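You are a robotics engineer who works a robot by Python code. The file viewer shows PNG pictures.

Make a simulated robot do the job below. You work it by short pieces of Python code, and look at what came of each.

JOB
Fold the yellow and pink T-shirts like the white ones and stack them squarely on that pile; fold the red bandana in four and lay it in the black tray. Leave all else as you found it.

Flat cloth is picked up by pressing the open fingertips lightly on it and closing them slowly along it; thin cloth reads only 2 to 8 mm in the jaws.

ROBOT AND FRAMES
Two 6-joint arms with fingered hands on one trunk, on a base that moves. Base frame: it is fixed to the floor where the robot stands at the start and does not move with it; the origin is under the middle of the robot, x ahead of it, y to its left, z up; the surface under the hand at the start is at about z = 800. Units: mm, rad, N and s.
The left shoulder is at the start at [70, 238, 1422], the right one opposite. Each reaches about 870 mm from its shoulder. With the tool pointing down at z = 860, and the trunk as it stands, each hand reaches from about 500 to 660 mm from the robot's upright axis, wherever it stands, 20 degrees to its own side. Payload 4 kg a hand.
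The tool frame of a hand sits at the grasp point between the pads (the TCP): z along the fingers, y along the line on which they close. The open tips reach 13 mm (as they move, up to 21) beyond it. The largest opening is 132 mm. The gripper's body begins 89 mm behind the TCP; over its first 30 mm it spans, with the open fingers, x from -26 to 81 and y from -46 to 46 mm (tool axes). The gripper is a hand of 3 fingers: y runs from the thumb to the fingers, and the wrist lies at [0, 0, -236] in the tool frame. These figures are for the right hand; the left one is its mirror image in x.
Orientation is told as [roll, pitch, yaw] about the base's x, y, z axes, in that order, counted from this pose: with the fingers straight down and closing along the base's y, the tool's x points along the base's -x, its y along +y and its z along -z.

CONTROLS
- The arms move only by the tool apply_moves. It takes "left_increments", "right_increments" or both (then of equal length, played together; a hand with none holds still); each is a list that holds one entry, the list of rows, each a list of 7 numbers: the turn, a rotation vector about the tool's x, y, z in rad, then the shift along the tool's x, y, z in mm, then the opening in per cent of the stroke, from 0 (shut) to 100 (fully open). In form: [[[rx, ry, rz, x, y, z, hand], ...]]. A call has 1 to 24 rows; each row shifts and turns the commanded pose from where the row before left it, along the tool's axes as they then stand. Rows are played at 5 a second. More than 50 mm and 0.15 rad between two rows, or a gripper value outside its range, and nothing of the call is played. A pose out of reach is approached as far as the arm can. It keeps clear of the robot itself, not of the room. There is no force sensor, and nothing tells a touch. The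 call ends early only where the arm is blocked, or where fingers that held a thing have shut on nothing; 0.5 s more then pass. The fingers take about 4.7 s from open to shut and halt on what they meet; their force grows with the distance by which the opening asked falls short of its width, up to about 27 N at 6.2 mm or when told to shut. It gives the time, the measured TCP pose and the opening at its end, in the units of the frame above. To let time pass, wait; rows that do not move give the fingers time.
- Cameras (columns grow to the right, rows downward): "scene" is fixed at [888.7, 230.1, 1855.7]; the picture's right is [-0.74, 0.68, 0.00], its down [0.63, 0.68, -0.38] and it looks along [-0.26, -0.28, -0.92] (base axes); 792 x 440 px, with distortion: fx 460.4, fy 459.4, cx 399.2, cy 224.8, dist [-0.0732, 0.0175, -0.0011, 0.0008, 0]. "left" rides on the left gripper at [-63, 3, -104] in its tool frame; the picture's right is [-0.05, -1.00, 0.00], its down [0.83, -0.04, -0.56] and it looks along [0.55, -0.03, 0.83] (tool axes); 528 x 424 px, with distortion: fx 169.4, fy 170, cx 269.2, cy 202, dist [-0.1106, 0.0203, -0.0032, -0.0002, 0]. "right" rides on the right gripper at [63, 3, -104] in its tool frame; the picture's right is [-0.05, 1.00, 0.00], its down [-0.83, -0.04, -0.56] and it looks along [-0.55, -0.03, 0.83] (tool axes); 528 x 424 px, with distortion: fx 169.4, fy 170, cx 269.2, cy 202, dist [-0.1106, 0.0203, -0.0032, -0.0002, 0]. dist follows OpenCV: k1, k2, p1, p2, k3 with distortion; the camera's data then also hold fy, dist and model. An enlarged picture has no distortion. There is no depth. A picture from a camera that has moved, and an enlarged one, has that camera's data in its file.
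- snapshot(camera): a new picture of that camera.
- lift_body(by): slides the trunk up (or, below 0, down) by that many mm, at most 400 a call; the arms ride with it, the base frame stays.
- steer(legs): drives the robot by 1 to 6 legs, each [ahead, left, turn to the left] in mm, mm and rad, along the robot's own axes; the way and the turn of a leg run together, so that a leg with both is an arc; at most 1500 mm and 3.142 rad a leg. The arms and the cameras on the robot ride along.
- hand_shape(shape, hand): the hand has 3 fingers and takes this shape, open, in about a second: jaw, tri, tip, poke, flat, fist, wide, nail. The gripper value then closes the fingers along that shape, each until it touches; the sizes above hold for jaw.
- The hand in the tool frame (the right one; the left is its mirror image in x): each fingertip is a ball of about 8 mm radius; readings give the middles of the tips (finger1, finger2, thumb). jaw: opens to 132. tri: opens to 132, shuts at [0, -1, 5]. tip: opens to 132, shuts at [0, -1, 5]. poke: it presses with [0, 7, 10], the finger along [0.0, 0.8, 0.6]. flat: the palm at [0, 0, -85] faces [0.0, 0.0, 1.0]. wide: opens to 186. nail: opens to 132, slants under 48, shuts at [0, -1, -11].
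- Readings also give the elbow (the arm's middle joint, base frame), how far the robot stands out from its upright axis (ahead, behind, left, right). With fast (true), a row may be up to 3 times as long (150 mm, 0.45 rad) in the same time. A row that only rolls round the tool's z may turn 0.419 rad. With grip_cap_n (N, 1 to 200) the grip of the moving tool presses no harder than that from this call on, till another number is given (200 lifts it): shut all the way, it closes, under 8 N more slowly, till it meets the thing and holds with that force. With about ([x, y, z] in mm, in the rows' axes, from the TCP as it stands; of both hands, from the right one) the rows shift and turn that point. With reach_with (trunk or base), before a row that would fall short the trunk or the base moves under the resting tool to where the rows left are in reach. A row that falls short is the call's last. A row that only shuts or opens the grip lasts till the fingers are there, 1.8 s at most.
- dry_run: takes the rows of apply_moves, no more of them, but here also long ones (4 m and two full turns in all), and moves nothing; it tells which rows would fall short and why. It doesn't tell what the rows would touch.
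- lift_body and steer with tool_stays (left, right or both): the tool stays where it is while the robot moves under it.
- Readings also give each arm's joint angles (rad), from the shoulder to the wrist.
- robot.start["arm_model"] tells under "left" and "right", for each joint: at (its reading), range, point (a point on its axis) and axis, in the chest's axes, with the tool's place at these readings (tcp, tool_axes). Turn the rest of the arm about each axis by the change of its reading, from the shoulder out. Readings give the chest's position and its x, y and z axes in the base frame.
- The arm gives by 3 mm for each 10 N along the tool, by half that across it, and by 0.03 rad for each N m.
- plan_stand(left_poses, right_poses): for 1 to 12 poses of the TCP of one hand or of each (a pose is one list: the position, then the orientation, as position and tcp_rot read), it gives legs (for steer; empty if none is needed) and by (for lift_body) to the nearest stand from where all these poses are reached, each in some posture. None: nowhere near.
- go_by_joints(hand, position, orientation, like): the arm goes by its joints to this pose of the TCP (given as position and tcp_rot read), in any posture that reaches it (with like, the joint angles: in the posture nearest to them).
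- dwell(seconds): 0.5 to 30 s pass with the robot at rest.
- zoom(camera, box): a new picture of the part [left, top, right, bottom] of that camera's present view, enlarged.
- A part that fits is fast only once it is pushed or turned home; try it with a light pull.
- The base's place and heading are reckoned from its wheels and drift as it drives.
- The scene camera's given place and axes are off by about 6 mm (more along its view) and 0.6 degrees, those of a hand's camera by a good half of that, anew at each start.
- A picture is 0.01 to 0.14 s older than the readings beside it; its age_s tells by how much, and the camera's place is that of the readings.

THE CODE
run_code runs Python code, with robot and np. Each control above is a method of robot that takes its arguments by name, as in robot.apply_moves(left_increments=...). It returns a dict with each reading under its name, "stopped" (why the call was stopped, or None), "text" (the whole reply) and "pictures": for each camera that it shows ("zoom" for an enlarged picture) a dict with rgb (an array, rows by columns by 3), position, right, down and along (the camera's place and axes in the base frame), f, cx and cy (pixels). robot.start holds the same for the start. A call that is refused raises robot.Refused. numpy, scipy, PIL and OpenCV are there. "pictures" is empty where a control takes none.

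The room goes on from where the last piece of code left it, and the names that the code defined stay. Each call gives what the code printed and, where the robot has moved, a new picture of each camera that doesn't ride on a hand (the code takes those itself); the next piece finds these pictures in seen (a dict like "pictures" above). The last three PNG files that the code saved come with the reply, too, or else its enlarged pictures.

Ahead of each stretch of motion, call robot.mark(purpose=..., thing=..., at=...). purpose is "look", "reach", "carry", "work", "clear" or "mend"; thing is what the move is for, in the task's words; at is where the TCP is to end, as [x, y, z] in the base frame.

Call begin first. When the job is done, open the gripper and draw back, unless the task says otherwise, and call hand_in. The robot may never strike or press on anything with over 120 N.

Request:
begin()

```text
The code runs in /workdir/runs/start0.
time: 0.0
left_position: [544.4, 269.5, 1012.3]
left_tcp_rot: [-0.002, 0.002, 0.0]
left_opening: 132.0
left_shape: jaw
left_fingertips: [[-12.0, 74.3, 5.3], [12.0, 73.8, 4.8], [-0.2, -74.8, 4.2]]
left_joint angles: [0.468, 0.087, 0.0, 1.518, 0.086, -1.986, 1.566]
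left_elbow: [241.0, 265.0, 1151.0]
right_position: [558.0, -186.3, 948.3]
right_tcp_rot: [0.0, 0.002, 0.0]
right_opening: 132.0
right_shape: jaw
right_fingertips: [[11.8, 73.4, 4.8], [-12.0, 74.1, 5.0], [0.0, -74.1, 4.1]]
right_joint angles: [0.468, -0.119, 0.0, 1.306, -0.108, -1.773, -1.539]
right_elbow: [240.0, -200.0, 1152.0]
trunk travel left (down, up): [-868.0, 72.0]
robot x, y, heading: [1.3, 0.5, 0.001]
stands out: [630.0, 240.0, 350.0, 300.0]
chest position: [4.1, 0.4, 1421.8]
chest axes: [[1.0, 0.0, -0.0029], [0.0, 1.0, -0.0003], [0.0029, 0.0003, 1.0]]
at 0 s; pictures: scene
```

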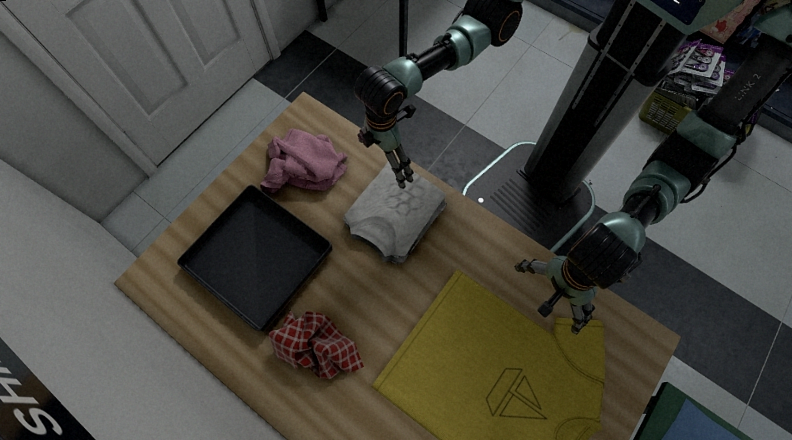

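```python
import numpy as np, cv2
from PIL import Image
print(robot.start.keys())
print(robot.start['text'])
p=robot.start['pictures']['scene']
print({k:v for k,v in p.items() if k!='rgb'})
def save(pic,name,scale=1,gain=1.0):
    im=pic['rgb'].astype(np.float32)
    if gain!=1: im=255*(im/255)**(1/gain)
    im=Image.fromarray(np.clip(im,0,255).astype(np.uint8))
    if scale!=1: im=im.resize((int(im.width*scale),int(im.height*scale)),Image.LANCZOS)
    im.save(name)
save(p,'s0.png',2,1.4)
l=robot.snapshot(camera='left'); r=robot.snapshot(camera='right')
save(l['pictures']['left'],'l0.png',2,1.2); save(r['pictures']['right'],'r0.png',2,1.2)
print({k:v for k,v in l['pictures']['left'].items() if k!='rgb'})
print(robot.start['arm_model'])
```

```text
dict_keys(['stopped', 'text', 'time', 'left_position', 'left_tcp_rot', 'left_opening', 'left_shape', 'left_fingertips', 'left_joint angles', 'left_elbow', 'right_position', 'right_tcp_rot', 'right_opening', 'right_shape', 'right_fingertips', 'right_joint angles', 'right_elbow', 'trunk travel left (down, up)', 'robot x, y, heading', 'stands out', 'chest position', 'chest axes', 'pictures', 'arm_model'])
time: 0.0
left_position: [544.4, 269.5, 1012.3]
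left_tcp_rot: [-0.002, 0.002, 0.0]
left_opening: 132.0
left_shape: jaw
left_fingertips: [[-12.0, 74.3, 5.3], [12.0, 73.8, 4.8], [-0.2, -74.8, 4.2]]
left_joint angles: [0.468, 0.087, 0.0, 1.518, 0.086, -1.986, 1.566]
left_elbow: [241.0, 265.0, 1151.0]
right_position: [558.0, -186.3, 948.3]
right_tcp_rot: [0.0, 0.002, 0.0]
right_opening: 132.0
right_shape: jaw
right_fingertips: [[11.8, 73.4, 4.8], [-12.0, 74.1, 5.0], [0.0, -74.1, 4.1]]
right_joint angles: [0.468, -0.119, 0.0, 1.306, -0.108, -1.773, -1.539]
right_elbow: [240.0, -200.0, 1152.0]
trunk travel left (down, up): [-868.0, 72.0]
robot x, y, heading: [1.3, 0.5, 0.001]
stands out: [630.0, 240.0, 350.0, 300.0]
chest position: [4.1, 0.4, 1421.8]
chest axes: [[1.0, 0.0, -0.0029], [0.0, 1.0, -0.0003], [0.0029, 0.0003, 1.0]]
{'position': array([ 888.7,  230.1, 1855.7]), 'right': array([-0.7357,  0.6774,  0.    ]), 'down': array([ 0.6252,  0.679 , -0.3847]), 'along': array([-0.2606, -0.283 , -0.923 ]), 'f': 460.4, 'cx': 399.2, 'cy': 224.8, 'fy': 459.4, 'dist': array([-0.0732,  0.0175, -0.0011,  0.0008,  0.    ]), 'model': 'radial', 'age_s': 0.06}
{'position': array([ 608.3,  272.5, 1115.1]), 'right': array([ 5.100e-02, -9.987e-01,  3.000e-04]), 'down': array([-0.8299, -0.0421,  0.5563]), 'along': array([-0.5556, -0.0286, -0.831 ]), 'f': 169.4, 'cx': 269.2, 'cy': 202.0, 'fy': 170.0, 'dist': array([-0.1106,  0.0203, -0.0032, -0.0002,  0.    ]), 'model': 'radial', 'age_s': 0.054}
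{'left': {'at': [0.46757, 0.08639, 0.0, 1.51879, 0.08517, -1.98584, 1.56591], 'range': [[-1.15192, 2.96706], [-0.40143, 2.56563], [0.0, 0.0], [0.03491, 2.51327], [-2.86234, 2.86234], [-2.00713, 2.00713], [-3.00197, 3.00197]], 'point': [[65.9, 167.5, 0.7], [65.9, 237.3, 0.7], [109.3, 245.6, -84.7], [237.3, 265.0, -270.4], [341.6, 268.0, -256.6], [537.6, 269.0, -169.4], [537.8, 269.0, -224.4]], 'axis': [[0.0, -1.0, -0.0003], [0.8914, -0.0001, 0.4533], [0.0, 0.0, 0.0], [0.0391, -0.9962, -0.0773], [-0.9136, -0.0044, -0.4065], [0.0046, -1.0, 0.0004], [-0.0036, 0.0004, 1.0]], 'slides': [False, False, False, False, False, False, False], 'tcp': [538.4, 268.9, -405.7], 'tool_axes': [[-1.0, 0.0003, -0.0036], [0.0003, 1.0, -0.0004], [0.0036, -0.0004, -1.0]]}, 'right': {'at': [0.46792, -0.11886, 0.0, 1.30603, -0.10873, -1.77395, -1.53921], 'range': [[-1.15192, 2.96706], [-0.40143, 2.56563], [0.0, 0.0], [0.03491, 2.51327], [-2.86234, 2.86234], [-2.00713, 2.00713], [-3.00197, 3.00197]], 'point': [[65.9, -168.3, 0.6], [65.9, -238.1, 0.6], [109.2, -226.7, -84.5], [236.9, -200.0, -269.5], [341.6, -193.5, -277.8], [551.4, -186.8, -233.6], [551.7, -186.8, -288.6]], 'axis': [[0.0, -1.0, -0.0003], [-0.8912, 0.0001, -0.4536], [0.0, 0.0, 0.0], [0.0538, -0.9929, -0.1059], [0.978, 0.031, 0.2062], [0.0316, -0.9995, 0.0002], [0.0045, -0.0001, -1.0]], 'slides': [False, False, False, False, False, False, False], 'tcp': [552.5, -186.8, -469.9], 'tool_axes': [[-1.0, 0.0, -0.0045], [0.0, 1.0, -0.0001], [0.0045, -0.0001, -1.0]]}}
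at 0 s; pictures: s0.png, l0.png, r0.png
```

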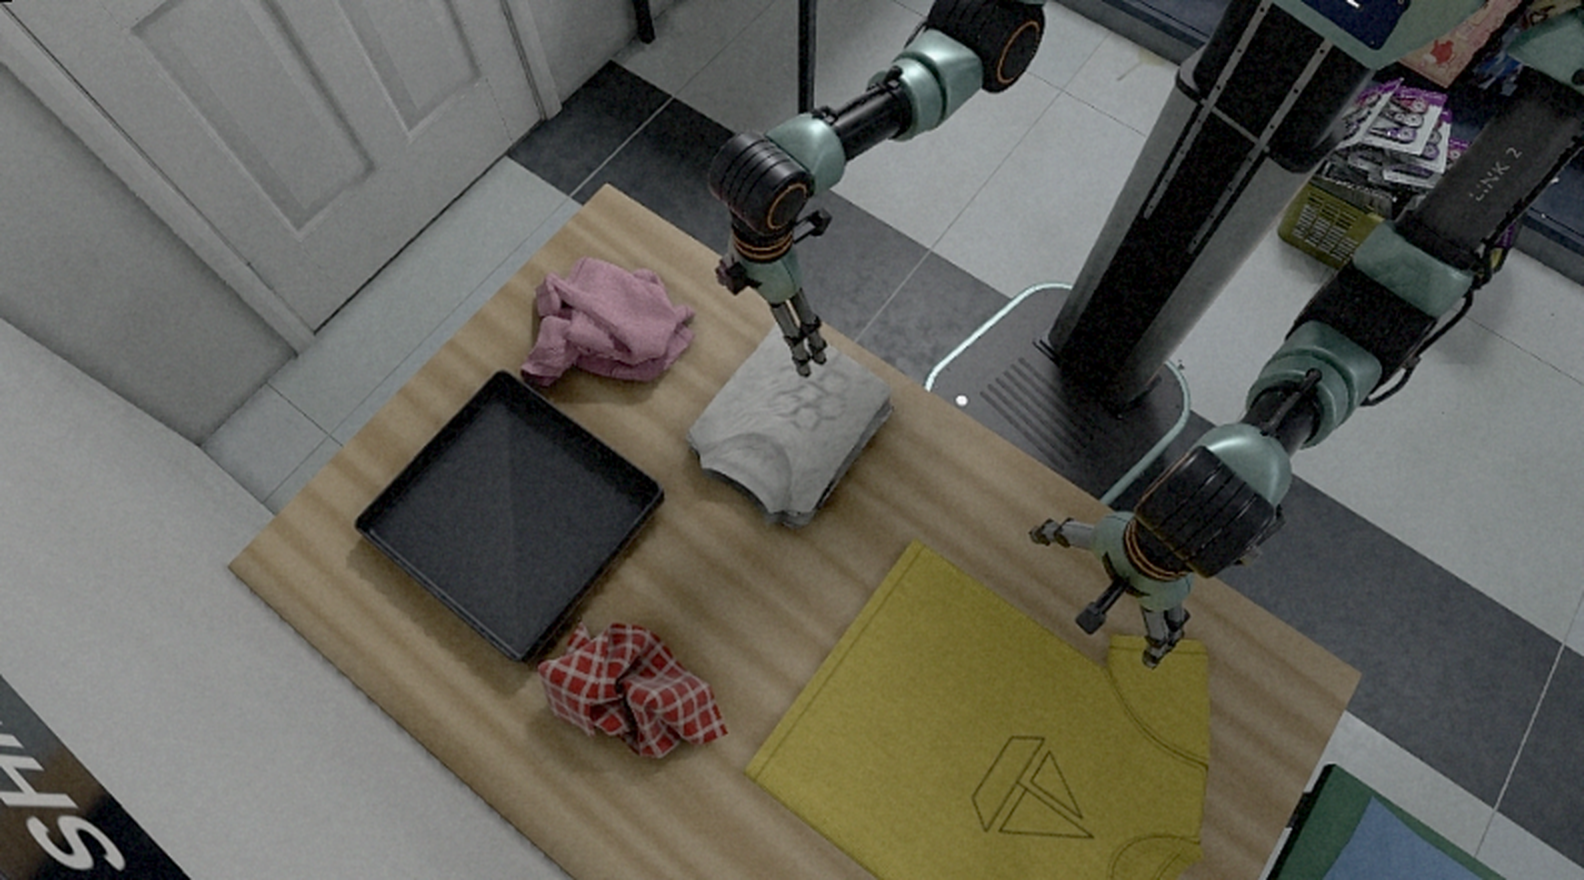

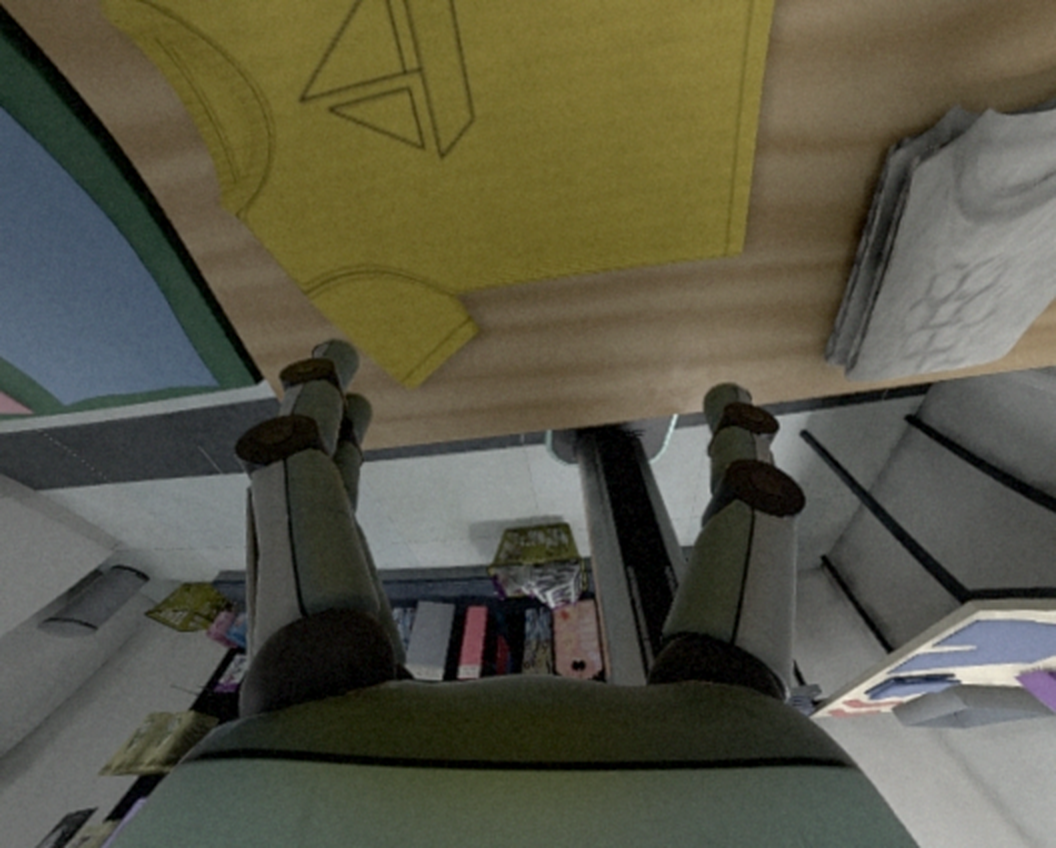

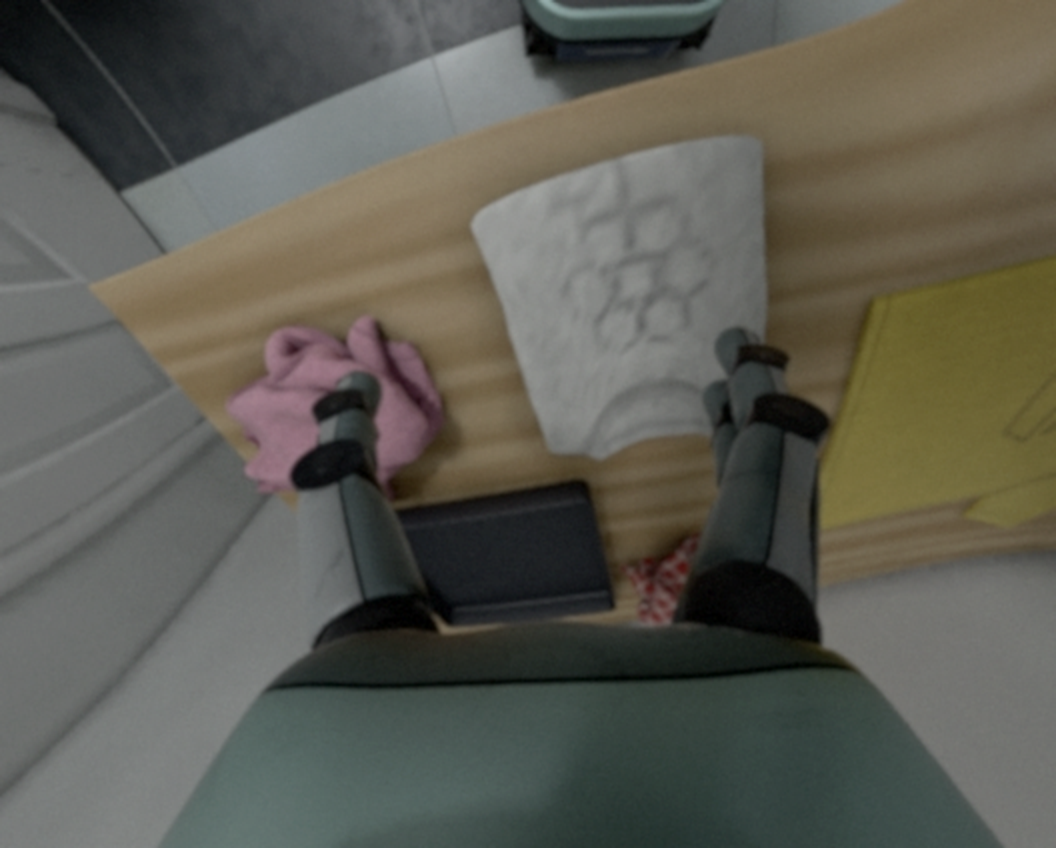

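```python
def project(pic,P):
    P=np.asarray(P,float); d=P-np.array(pic['position'])
    z=d@np.array(pic['along']); x=d@np.array(pic['right'])/z; y=d@np.array(pic['down'])/z
    if 'dist' in pic and pic['dist'] is not None:
        k1,k2,p1,p2,k3=pic['dist']; r2=x*x+y*y
        rad=1+k1*r2+k2*r2**2+k3*r2**3
        xd=x*rad+2*p1*x*y+p2*(r2+2*x*x); yd=y*rad+p1*(r2+2*y*y)+2*p2*x*y
        x,y=xd,yd
    u=pic['f']*x+pic['cx']; v=pic.get('fy',pic['f'])*y+pic['cy']
    u=np.where(z>1,u,-1e4); v=np.where(z>1,v,-1e4)
    return np.stack([u,v],-1)
def ray(pic,uv):
    K=np.array([[pic['f'],0,pic['cx']],[0,pic.get('fy',pic['f']),pic['cy']],[0,0,1]])
    D=np.array(pic['dist']) if 'dist' in pic and pic['dist'] is not None else np.zeros(5)
    n=cv2.undistortPointsIter(np.array(uv,float).reshape(-1,1,2),K,D,None,None,(cv2.TERM_CRITERIA_COUNT|cv2.TERM_CRITERIA_EPS,100,1e-9)).reshape(-1,2)
    d=n[:,:1]*np.array(pic['right'])+n[:,1:]*np.array(pic['down'])+np.array(pic['along'])
    return d/np.linalg.norm(d,axis=1,keepdims=True)
def back(pic,uv,z=800):
    d=ray(pic,uv); o=np.array(pic['position'])
    t=(z-o[2])/d[:,2]
    return o+d*t[:,None]
def tri(obs):
    A=np.zeros((3,3));b=np.zeros(3)
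    for pic,uv in obs:
        d=ray(pic,uv)[0]; M=np.eye(3)-np.outer(d,d); A+=M; b+=M@np.array(pic['position'])
    P=np.linalg.solve(A,b)
    return P,[np.round(project(pic,P)-np.array(uv),1) for pic,uv in obs]
def ortho(pic,name=None,xr=(350,1100),yr=(-650,650),z=800,s=1.2,gain=1.3,grid=50,pts=None):
    # picture: up = +x, left = +y
    W=int((yr[1]-yr[0])*s); H=int((xr[1]-xr[0])*s)
    Y=yr[1]-(np.arange(W)+.5)/s; X=xr[1]-(np.arange(H)+.5)/s
    YY,XX=np.meshgrid(Y,X); P=np.stack([XX,YY,np.full_like(XX,z)],-1)
    uv=project(pic,P).astype(np.float32)
    im=cv2.remap(pic['rgb'],uv[...,0],uv[...,1],cv2.INTER_CUBIC)
    im=np.clip(255*(im/255.)**(1/gain),0,255).astype(np.uint8)
    raw=im.copy()
    if grid:
        ov=im.copy()
        for x in range(int(np.ceil(xr[0]/grid)*grid),xr[1]+1,grid):
            v=int(round((xr[1]-x)*s)); cv2.line(ov,(0,v),(W,v),(0,255,255),1)
        for y in range(int(np.ceil(yr[0]/grid)*grid),yr[1]+1,grid):
            u=int(round((yr[1]-y)*s)); cv2.line(ov,(u,0),(u,H),(0,255,255),1)
        im=cv2.addWeighted(im,.8,ov,.2,0)
        for x in range(int(np.ceil(xr[0]/grid)*grid),xr[1]+1,grid):
            v=int(round((xr[1]-x)*s)); cv2.putText(im,str(x),(2,v-2),0,.4,(255,255,255),1,cv2.LINE_AA)
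        for y in range(int(np.ceil(yr[0]/grid)*grid),yr[1]+1,grid):
            u=int(round((yr[1]-y)*s)); cv2.putText(im,str(y),(u+2,12),0,.4,(255,255,255),1,cv2.LINE_AA)
    if pts is not None:
        for q in pts:
            cv2.circle(im,(int(round((yr[1]-q[1])*s)),int(round((xr[1]-q[0])*s))),4,(0,0,255),-1)
    if name: Image.fromarray(im).save(name)
    return im
S0=p; L0=l['pictures']['left']; R0=r['pictures']['right']
ortho(p,'o.png')
z1=robot.zoom(camera='scene',box=[325,150,465,280])['pictures']['zoom']
save(z1,'z1.png',1.5,1.4)
print(z1['rgb'].shape,{k:v for k,v in z1.items() if k!='rgb'})
z2=robot.zoom(camera='scene',box=[240,110,370,210])['pictures']['zoom']
save(z2,'z2.png',1.5,1.4)
```

```text
(441, 792, 3) {'position': array([ 888.7,  230.1, 1855.7]), 'right': array([-0.7357,  0.6774,  0.    ]), 'down': array([ 0.6252,  0.679 , -0.3847]), 'along': array([-0.2606, -0.283 , -0.923 ]), 'f': 1552.0, 'cx': 410.2, 'cy': 253.5, 'age_s': 0.06}
at 0 s; pictures: o.png, z1.png, z2.png
```

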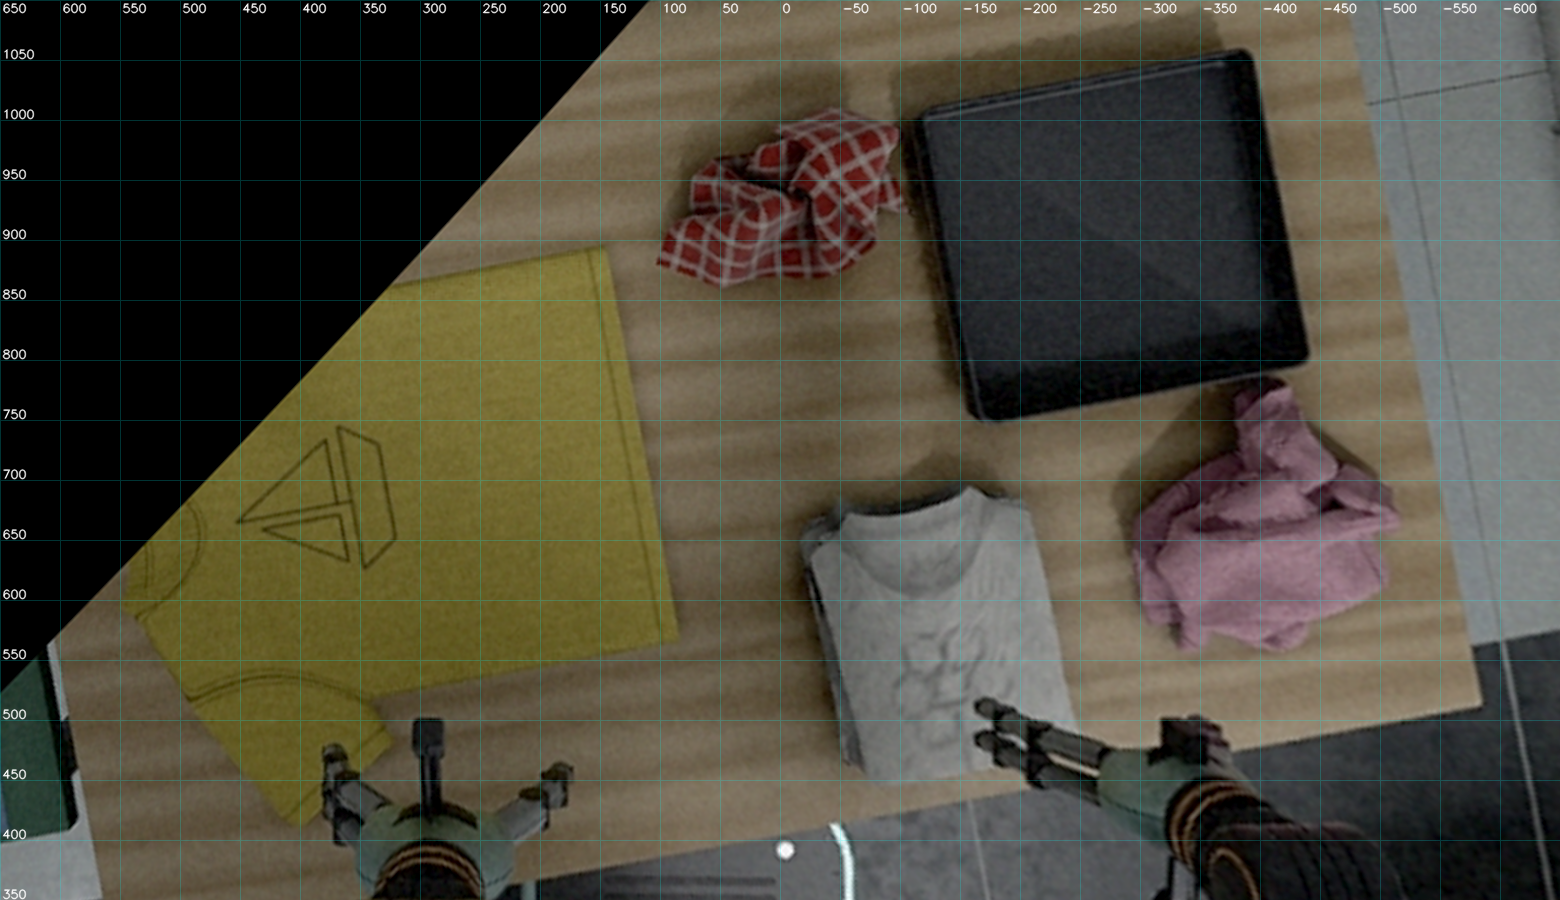

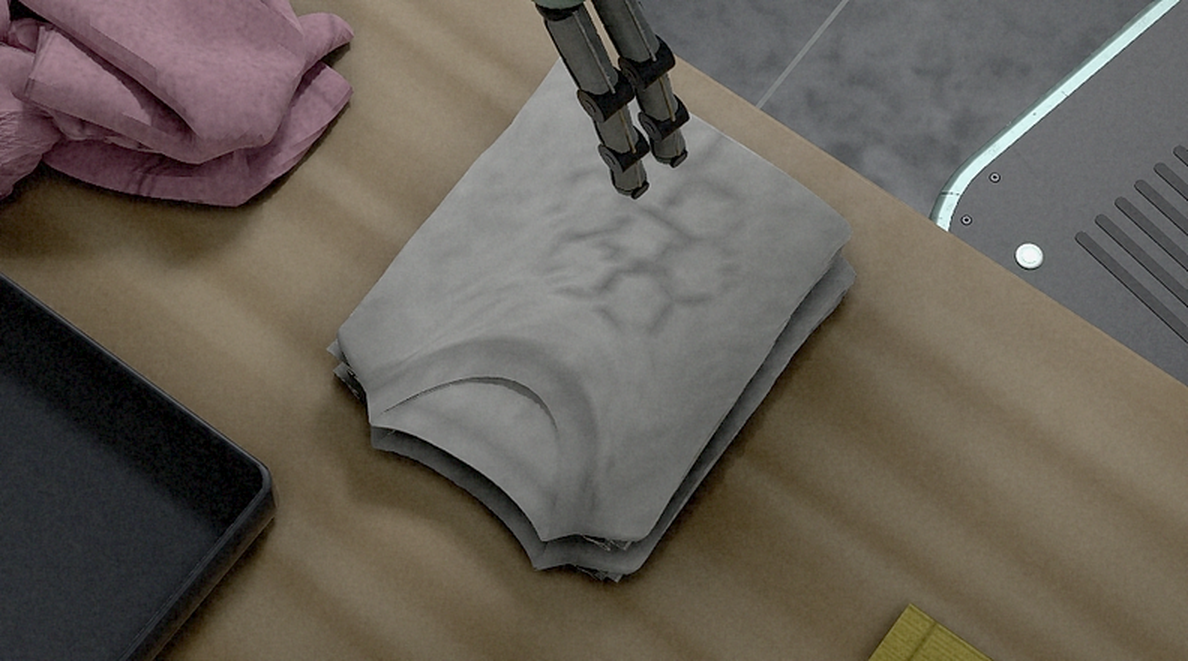

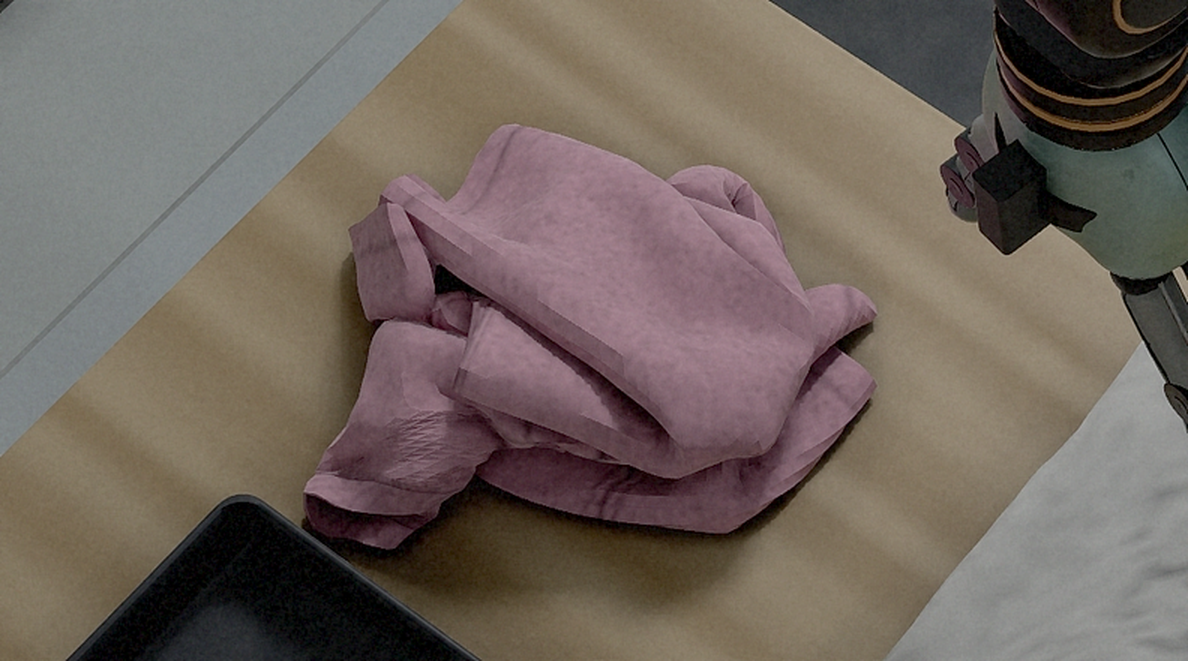

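```python
def zoom(box,name=None,cam='scene',scale=1.6,gain=1.5):
    z=robot.zoom(camera=cam,box=list(box))['pictures']['zoom']
    if name: save(z,name,scale,gain)
    return z
zb=zoom([255,300,385,385],'z1.png')
zy=zoom([360,255,690,440],'z2.png')
zw=zoom([340,195,455,270],'z3.png',gain=1.8)
```

```text
at 0 s; pictures: z1.png, z2.png, z3.png
```

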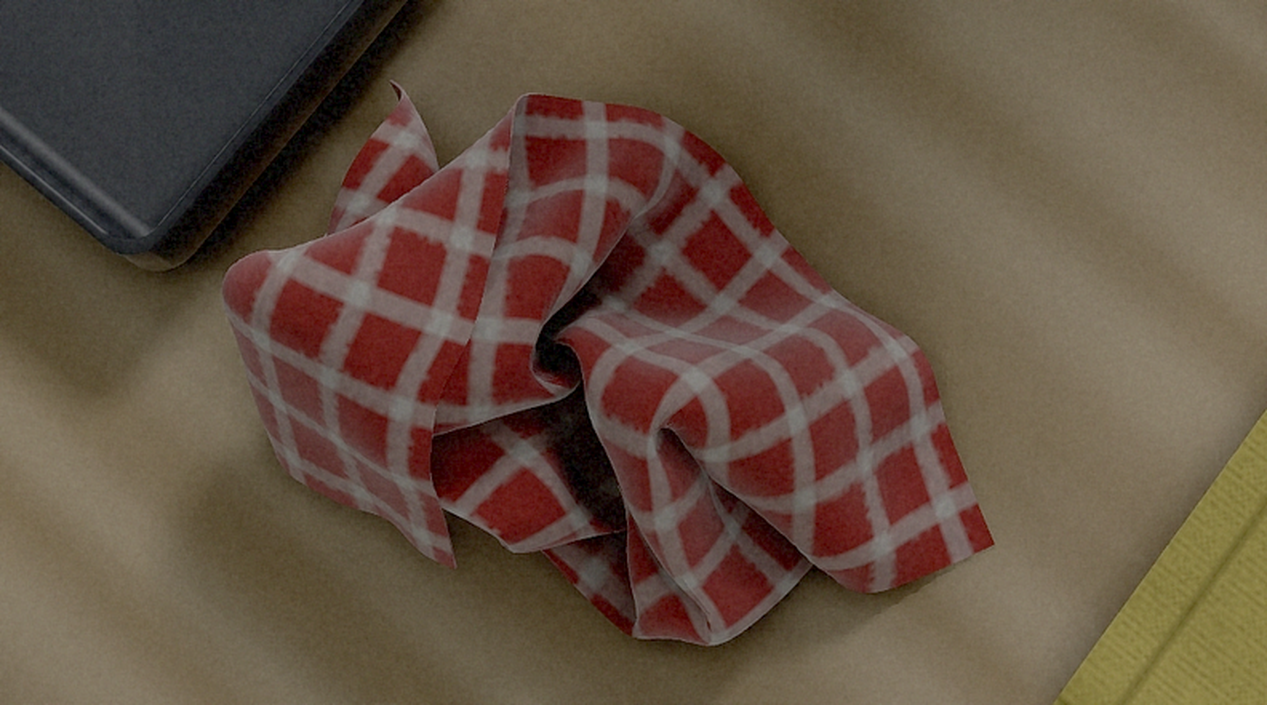

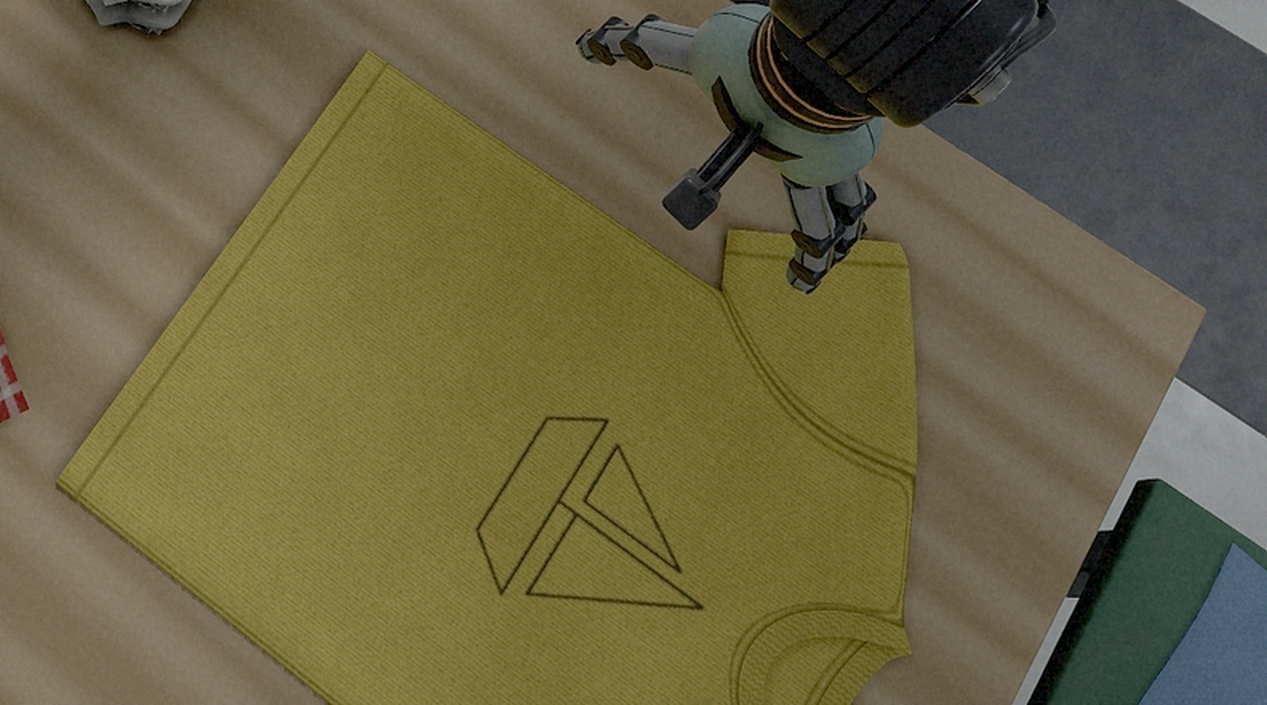

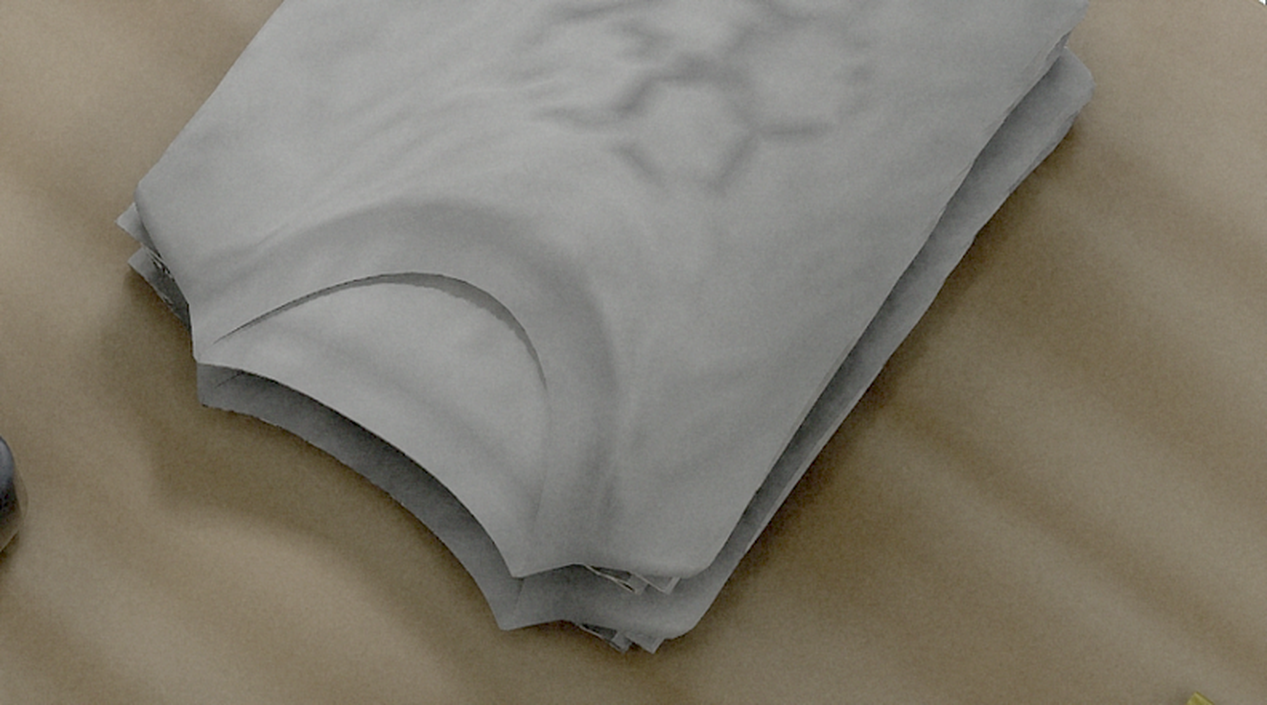

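```python
zl=zoom([380,20,528,210],'z1.png',cam='left',gain=1.5)
a=ortho(L0,None,xr=(300,1100),yr=(-650,650),s=1.0)
b=ortho(R0,None,xr=(300,1100),yr=(-650,650),s=1.0)
Image.fromarray(a).save('z2.png');Image.fromarray(b).save('z3.png')
```

```text
at 0 s; pictures: z1.png, z2.png, z3.png
```

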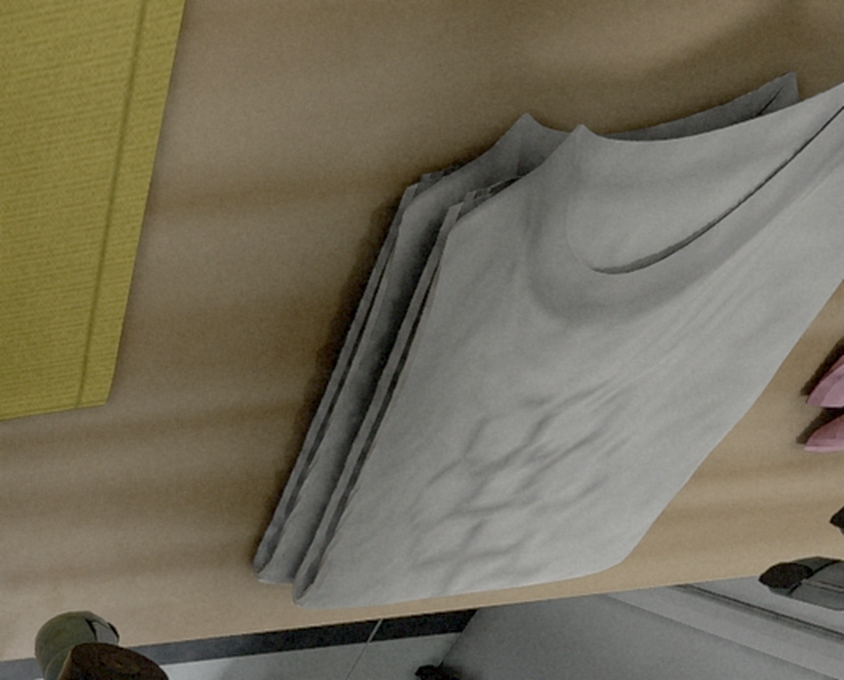

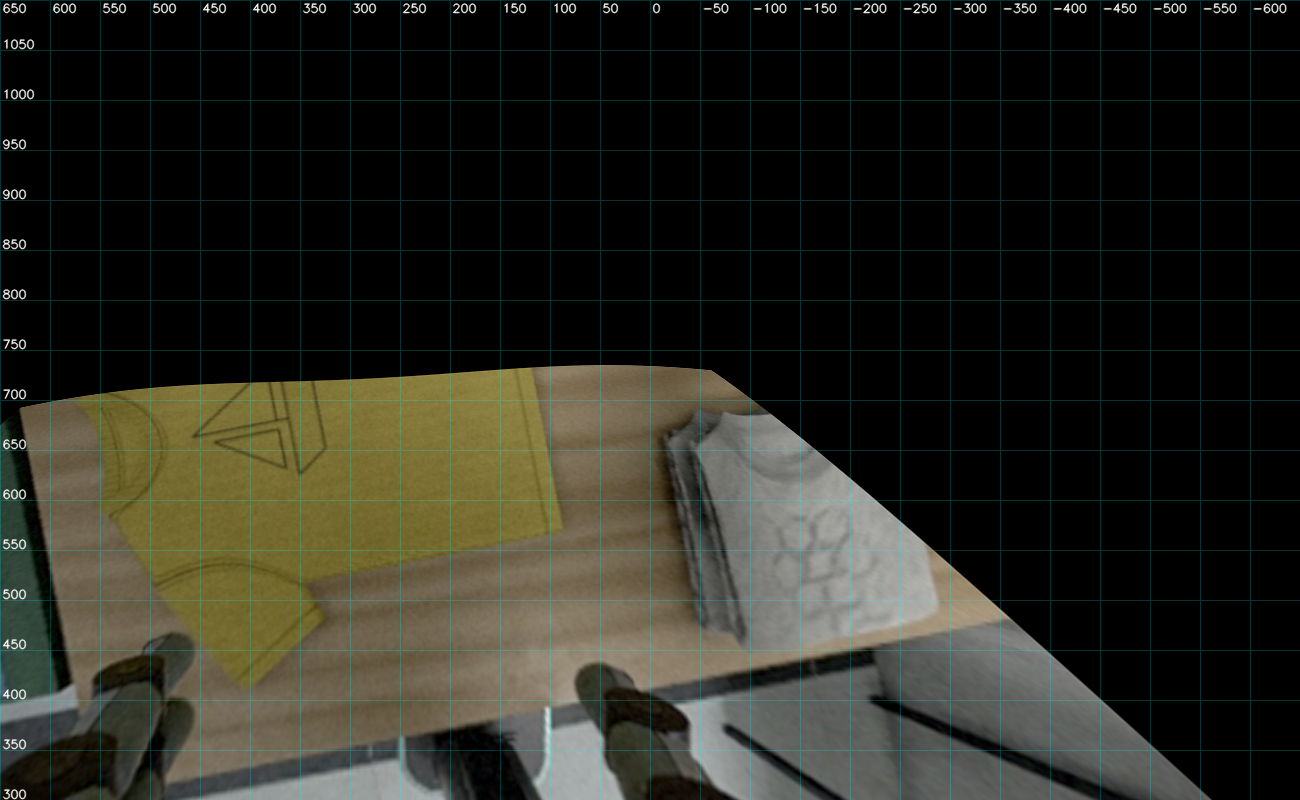

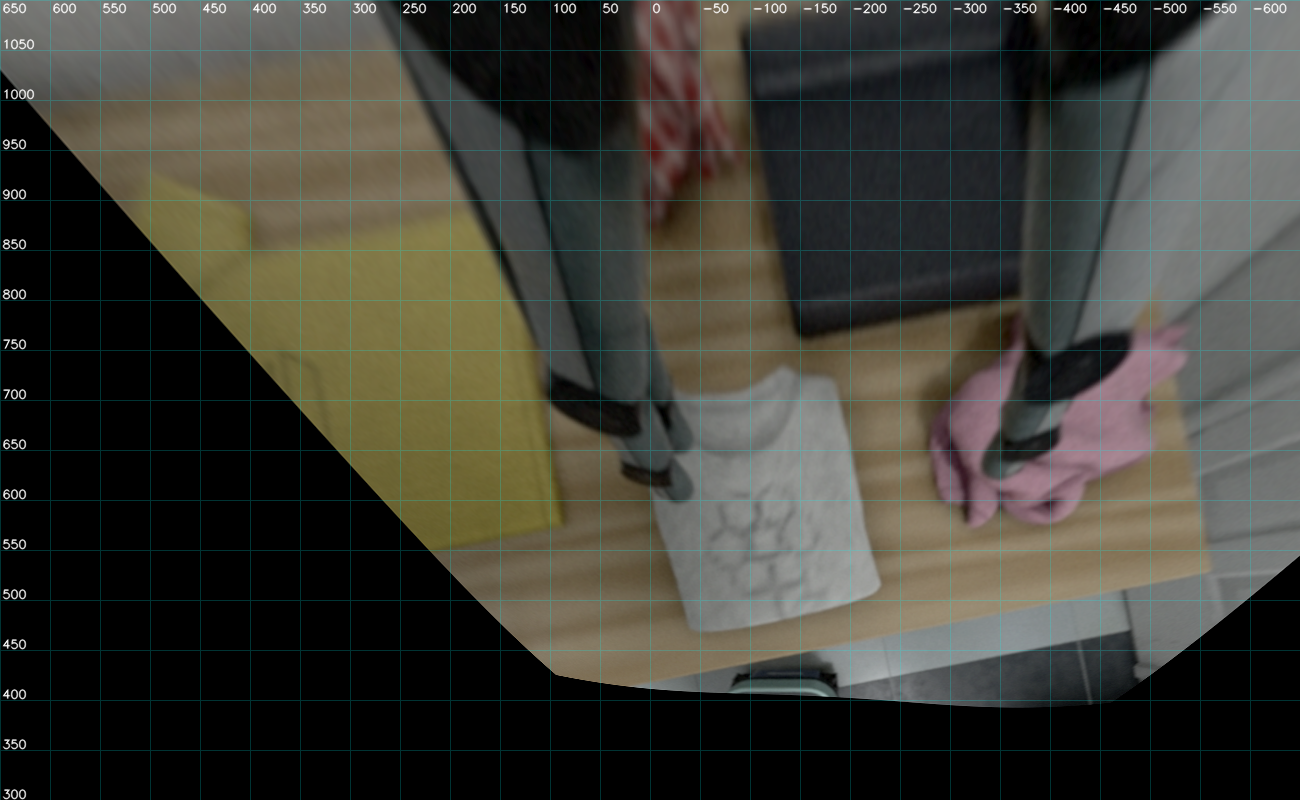

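```python
import time
from scipy.spatial.transform import Rotation as Rot, Slerp
from scipy.optimize import least_squares
AM=robot.start['arm_model']
def fk(h,q,full=False):
    m=AM[h]; R=np.eye(3); t=np.zeros(3); pts=[]
    for i in range(7):
        a=np.array(m['axis'][i]); pnt=np.array(m['point'][i])
        pts.append(R@pnt+t)
        if np.linalg.norm(a)<.5: continue
        Ri=Rot.from_rotvec(a/np.linalg.norm(a)*(q[i]-m['at'][i])).as_matrix()
        t=t+R@(pnt-Ri@pnt); R=R@Ri
    P=R@np.array(m['tcp'])+t; A=R@np.array(m['tool_axes']).T
    return (P,A,np.array(pts)) if full else (P,A)
for h in ('left','right'):
    print(h,np.round(fk(h,[0,0,0,0,0,0,0],True)[2]),np.round(fk(h,[0]*7)[0]),np.round(fk(h,[0]*7)[1],2))
# table corners / edges from the scene picture (z=800)
c=back(S0,[[304,92],[115,284],[680.5,338],[285,440],[628,440]])
print(np.round(c))
d=c[2]-c[0]; print(np.linalg.norm(d),np.arctan2(-d[0],d[1])); d=c[1]-c[0]; print(np.linalg.norm(d),np.arctan2(d[1],d[0]))
# yellow
yp=np.array([[370,51],[57,485],[722,291],[728,230],[902,242],[916,476],[903,622],[911,654],[703,607]])/1.6
print(np.round(back(zy,yp,803)))
# white pile triangulation
zr=zoom([220,55,400,240],'z1.png',cam='right',gain=1.3)
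zc=zoom([540,395,620,440],'z2.png')
zw2=zoom([335,160,455,270],'z3.png')
```

```text
left [[  66.  168.    1.]
 [  66.  237.    1.]
 [  66.  237.  -95.]
 [  97.  237. -320.]
 [  67.  237. -421.]
 [  68.  238. -635.]
 [  68.  238. -690.]] [  68.  238. -872.] [[ 0.  1.  0.]
 [ 1. -0.  0.]
 [ 0.  0. -1.]]
right [[  66. -168.    1.]
 [  66. -238.    1.]
 [  66. -238.  -96.]
 [  97. -238. -320.]
 [  67. -238. -421.]
 [  68. -238. -635.]
 [  68. -238. -690.]] [  68. -238. -872.] [[ 0.  1.  0.]
 [ 1. -0.  0.]
 [ 0.  0. -1.]]
[[ 512. -580.  800.]
 [1204. -446.  800.]
 [ 305.  557.  800.]
 [1104.  107.  800.]
 [ 570.  605.  800.]]
1155.696386674803 0.18013078676988978
704.6190068705108 0.19223118768875136
[[566.  86. 803.]
 [896. 149. 803.]
 [516. 344. 803.]
 [484. 322. 803.]
 [409. 401. 803.]
 [515. 493. 803.]
 [585. 537. 803.]
 [595. 551. 803.]
 [664. 454. 803.]]
at 0 s; pictures: z1.png, z2.png, z3.png
```

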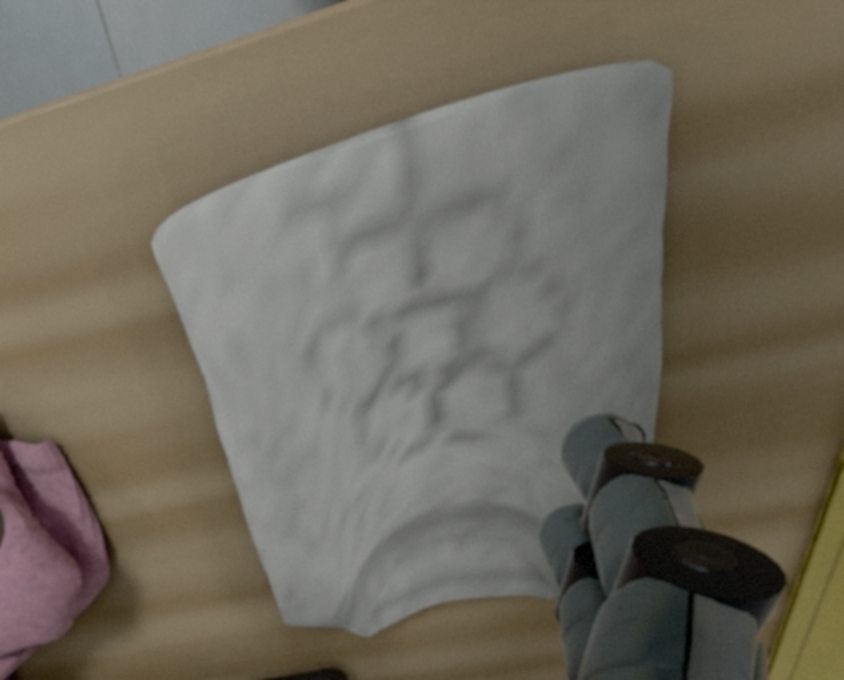

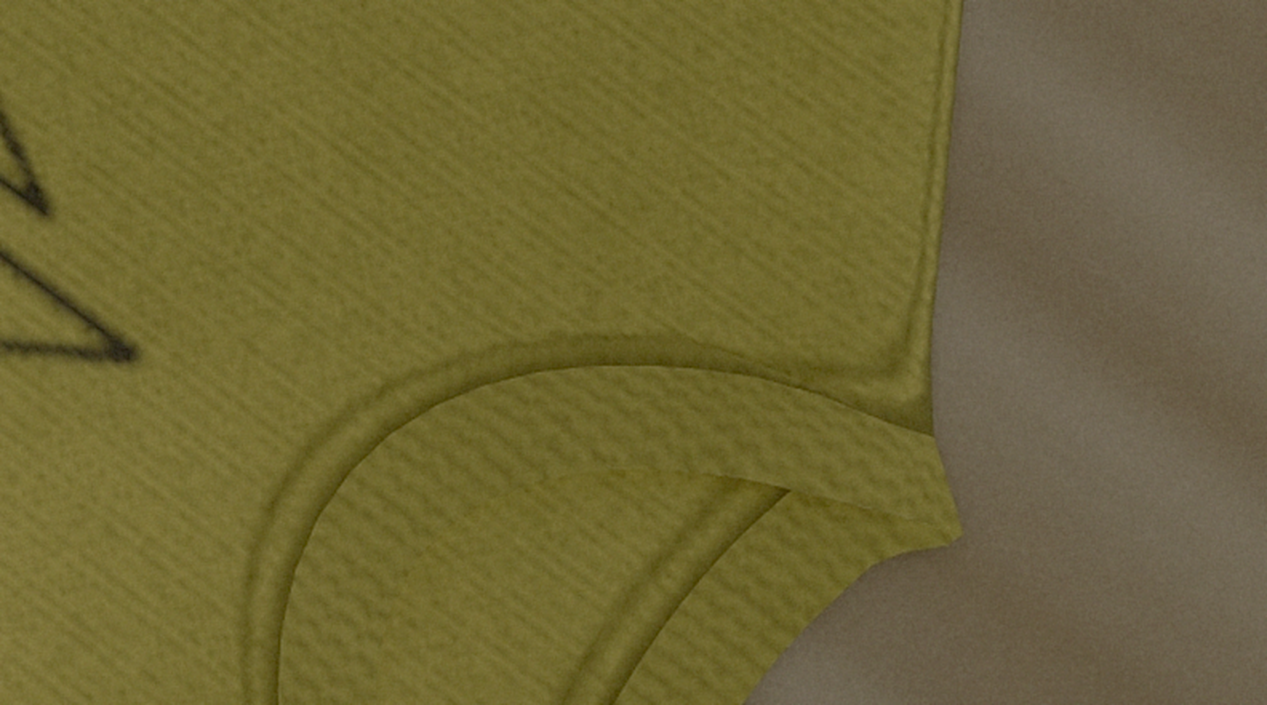

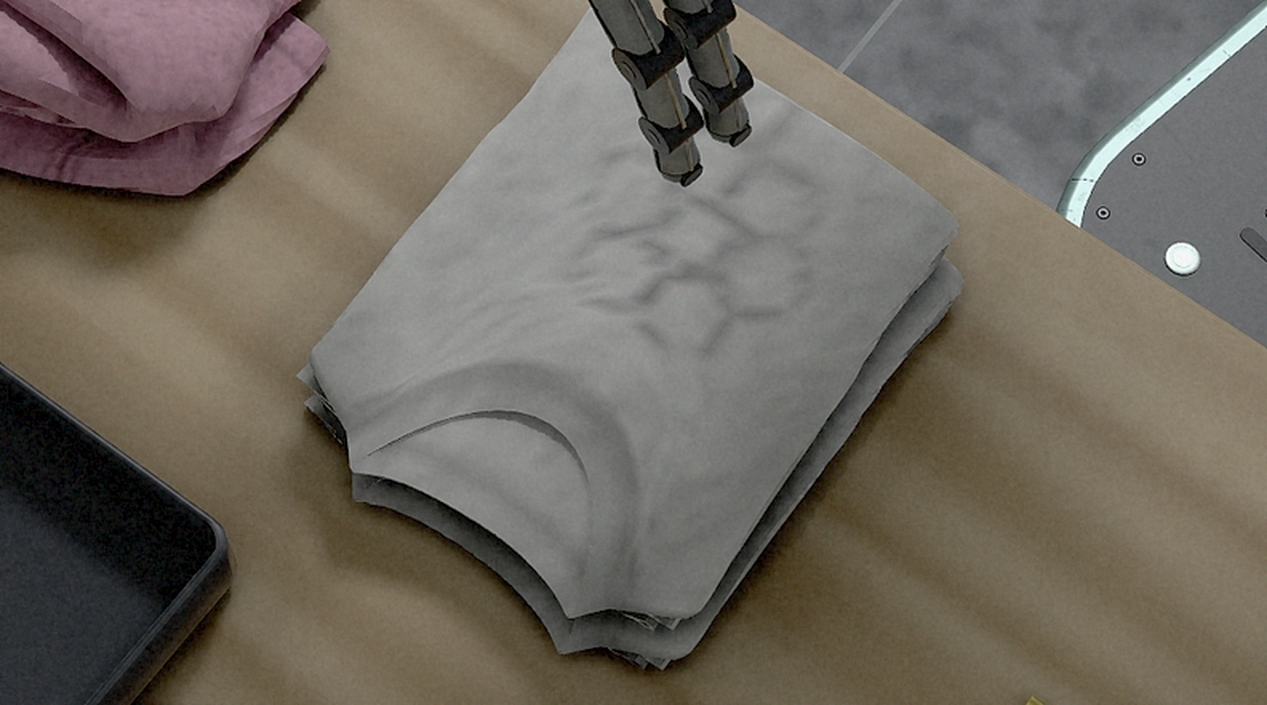

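```python
k=1.6
for nm,obs in dict(topL=[(zw2,[570,617]),(zl,[581,125])],botL=[(zw2,[560,653]),(zl,[527,114])],
   topR=[(zw2,[352,472]),(zr,[366,635])],botR=[(zw2,[354,499]),(zl,[794,73])],
   nearL=[(zw2,[957,230]),(zl,[300,603]),(zr,[665,66])],nearR=[(zl,[622,566]),(zr,[156,236])],
   shR=[(zw2,[311,358]),(zr,[285,623])],shL=[(zw2,[697,613]),(zl,[451,229])],
   hem=[(zy,[370,51]),(zl,[107,404])]).items():
    P,e=tri([(pc,np.array(u)/k) for pc,u in obs]); print(nm,np.round(P),e)
TH=0.183
U=np.array([np.cos(TH),np.sin(TH),0]);V=np.array([-np.sin(TH),np.cos(TH),0]);Z=np.array([0,0,1.])
def T2B(p): p=np.asarray(p,float); return p[...,0:1]*U+p[...,1:2]*V+p[...,2:3]*Z
def B2T(p): p=np.asarray(p,float); return np.stack([p@U,p@V,p@Z],-1)
print(np.round(B2T(c))); print(np.round(B2T(back(zy,yp,803))))
def orthoT(pic,name=None,ur=(380,1130),vr=(-700,520),z=802,s=1.25,gain=1.4,grid=50,pts=None):
    q=dict(pic)
    for kk in ('position','right','down','along'): q[kk]=B2T(np.array(pic[kk]))
    return ortho(q,name,ur,vr,z,s,gain,grid,pts)
orthoT(S0,'o.png')
```

```text
topL [679. -48. 827.] [array([-1. ,  3.3]), array([0.2, 3.5])]
botL [687. -45. 805.] [array([-0.8,  3. ]), array([0.3, 3. ])]
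topR [ 700. -142.  836.] [array([2.8, 1.2]), array([-1.9,  1.1])]
botR [ 704. -145.  805.] [array([-1.1,  3.1]), array([-0.2,  3.4])]
nearL [468. -61. 835.] [array([-3.7,  6.7]), array([ 3.4, -0.4]), array([  6. , -15.3])]
nearR [ 507. -219.  842.] [array([ 4.2, -2.6]), array([ 0.7, -6.1])]
shR [ 683. -185.  843.] [array([2.9, 1.7]), array([-2.2,  1.2])]
shL [645. -16. 831.] [array([-1.1,  2.9]), array([0.2, 2.9])]
hem [567.  87. 803.] [array([-0.2,  0.6]), array([0.1, 0.9])]
[[ 398. -664.  800.]
 [1103. -657.  800.]
 [ 401.  492.  800.]
 [1105.  -96.  800.]
 [ 670.  491.  800.]]
[[573. -18. 803.]
 [908. -16. 803.]
 [570. 244. 803.]
 [535. 229. 803.]
 [476. 320. 803.]
 [596. 391. 803.]
 [673. 422. 803.]
 [685. 433. 803.]
 [736. 325. 803.]]
at 0 s; pictures: o.png
```

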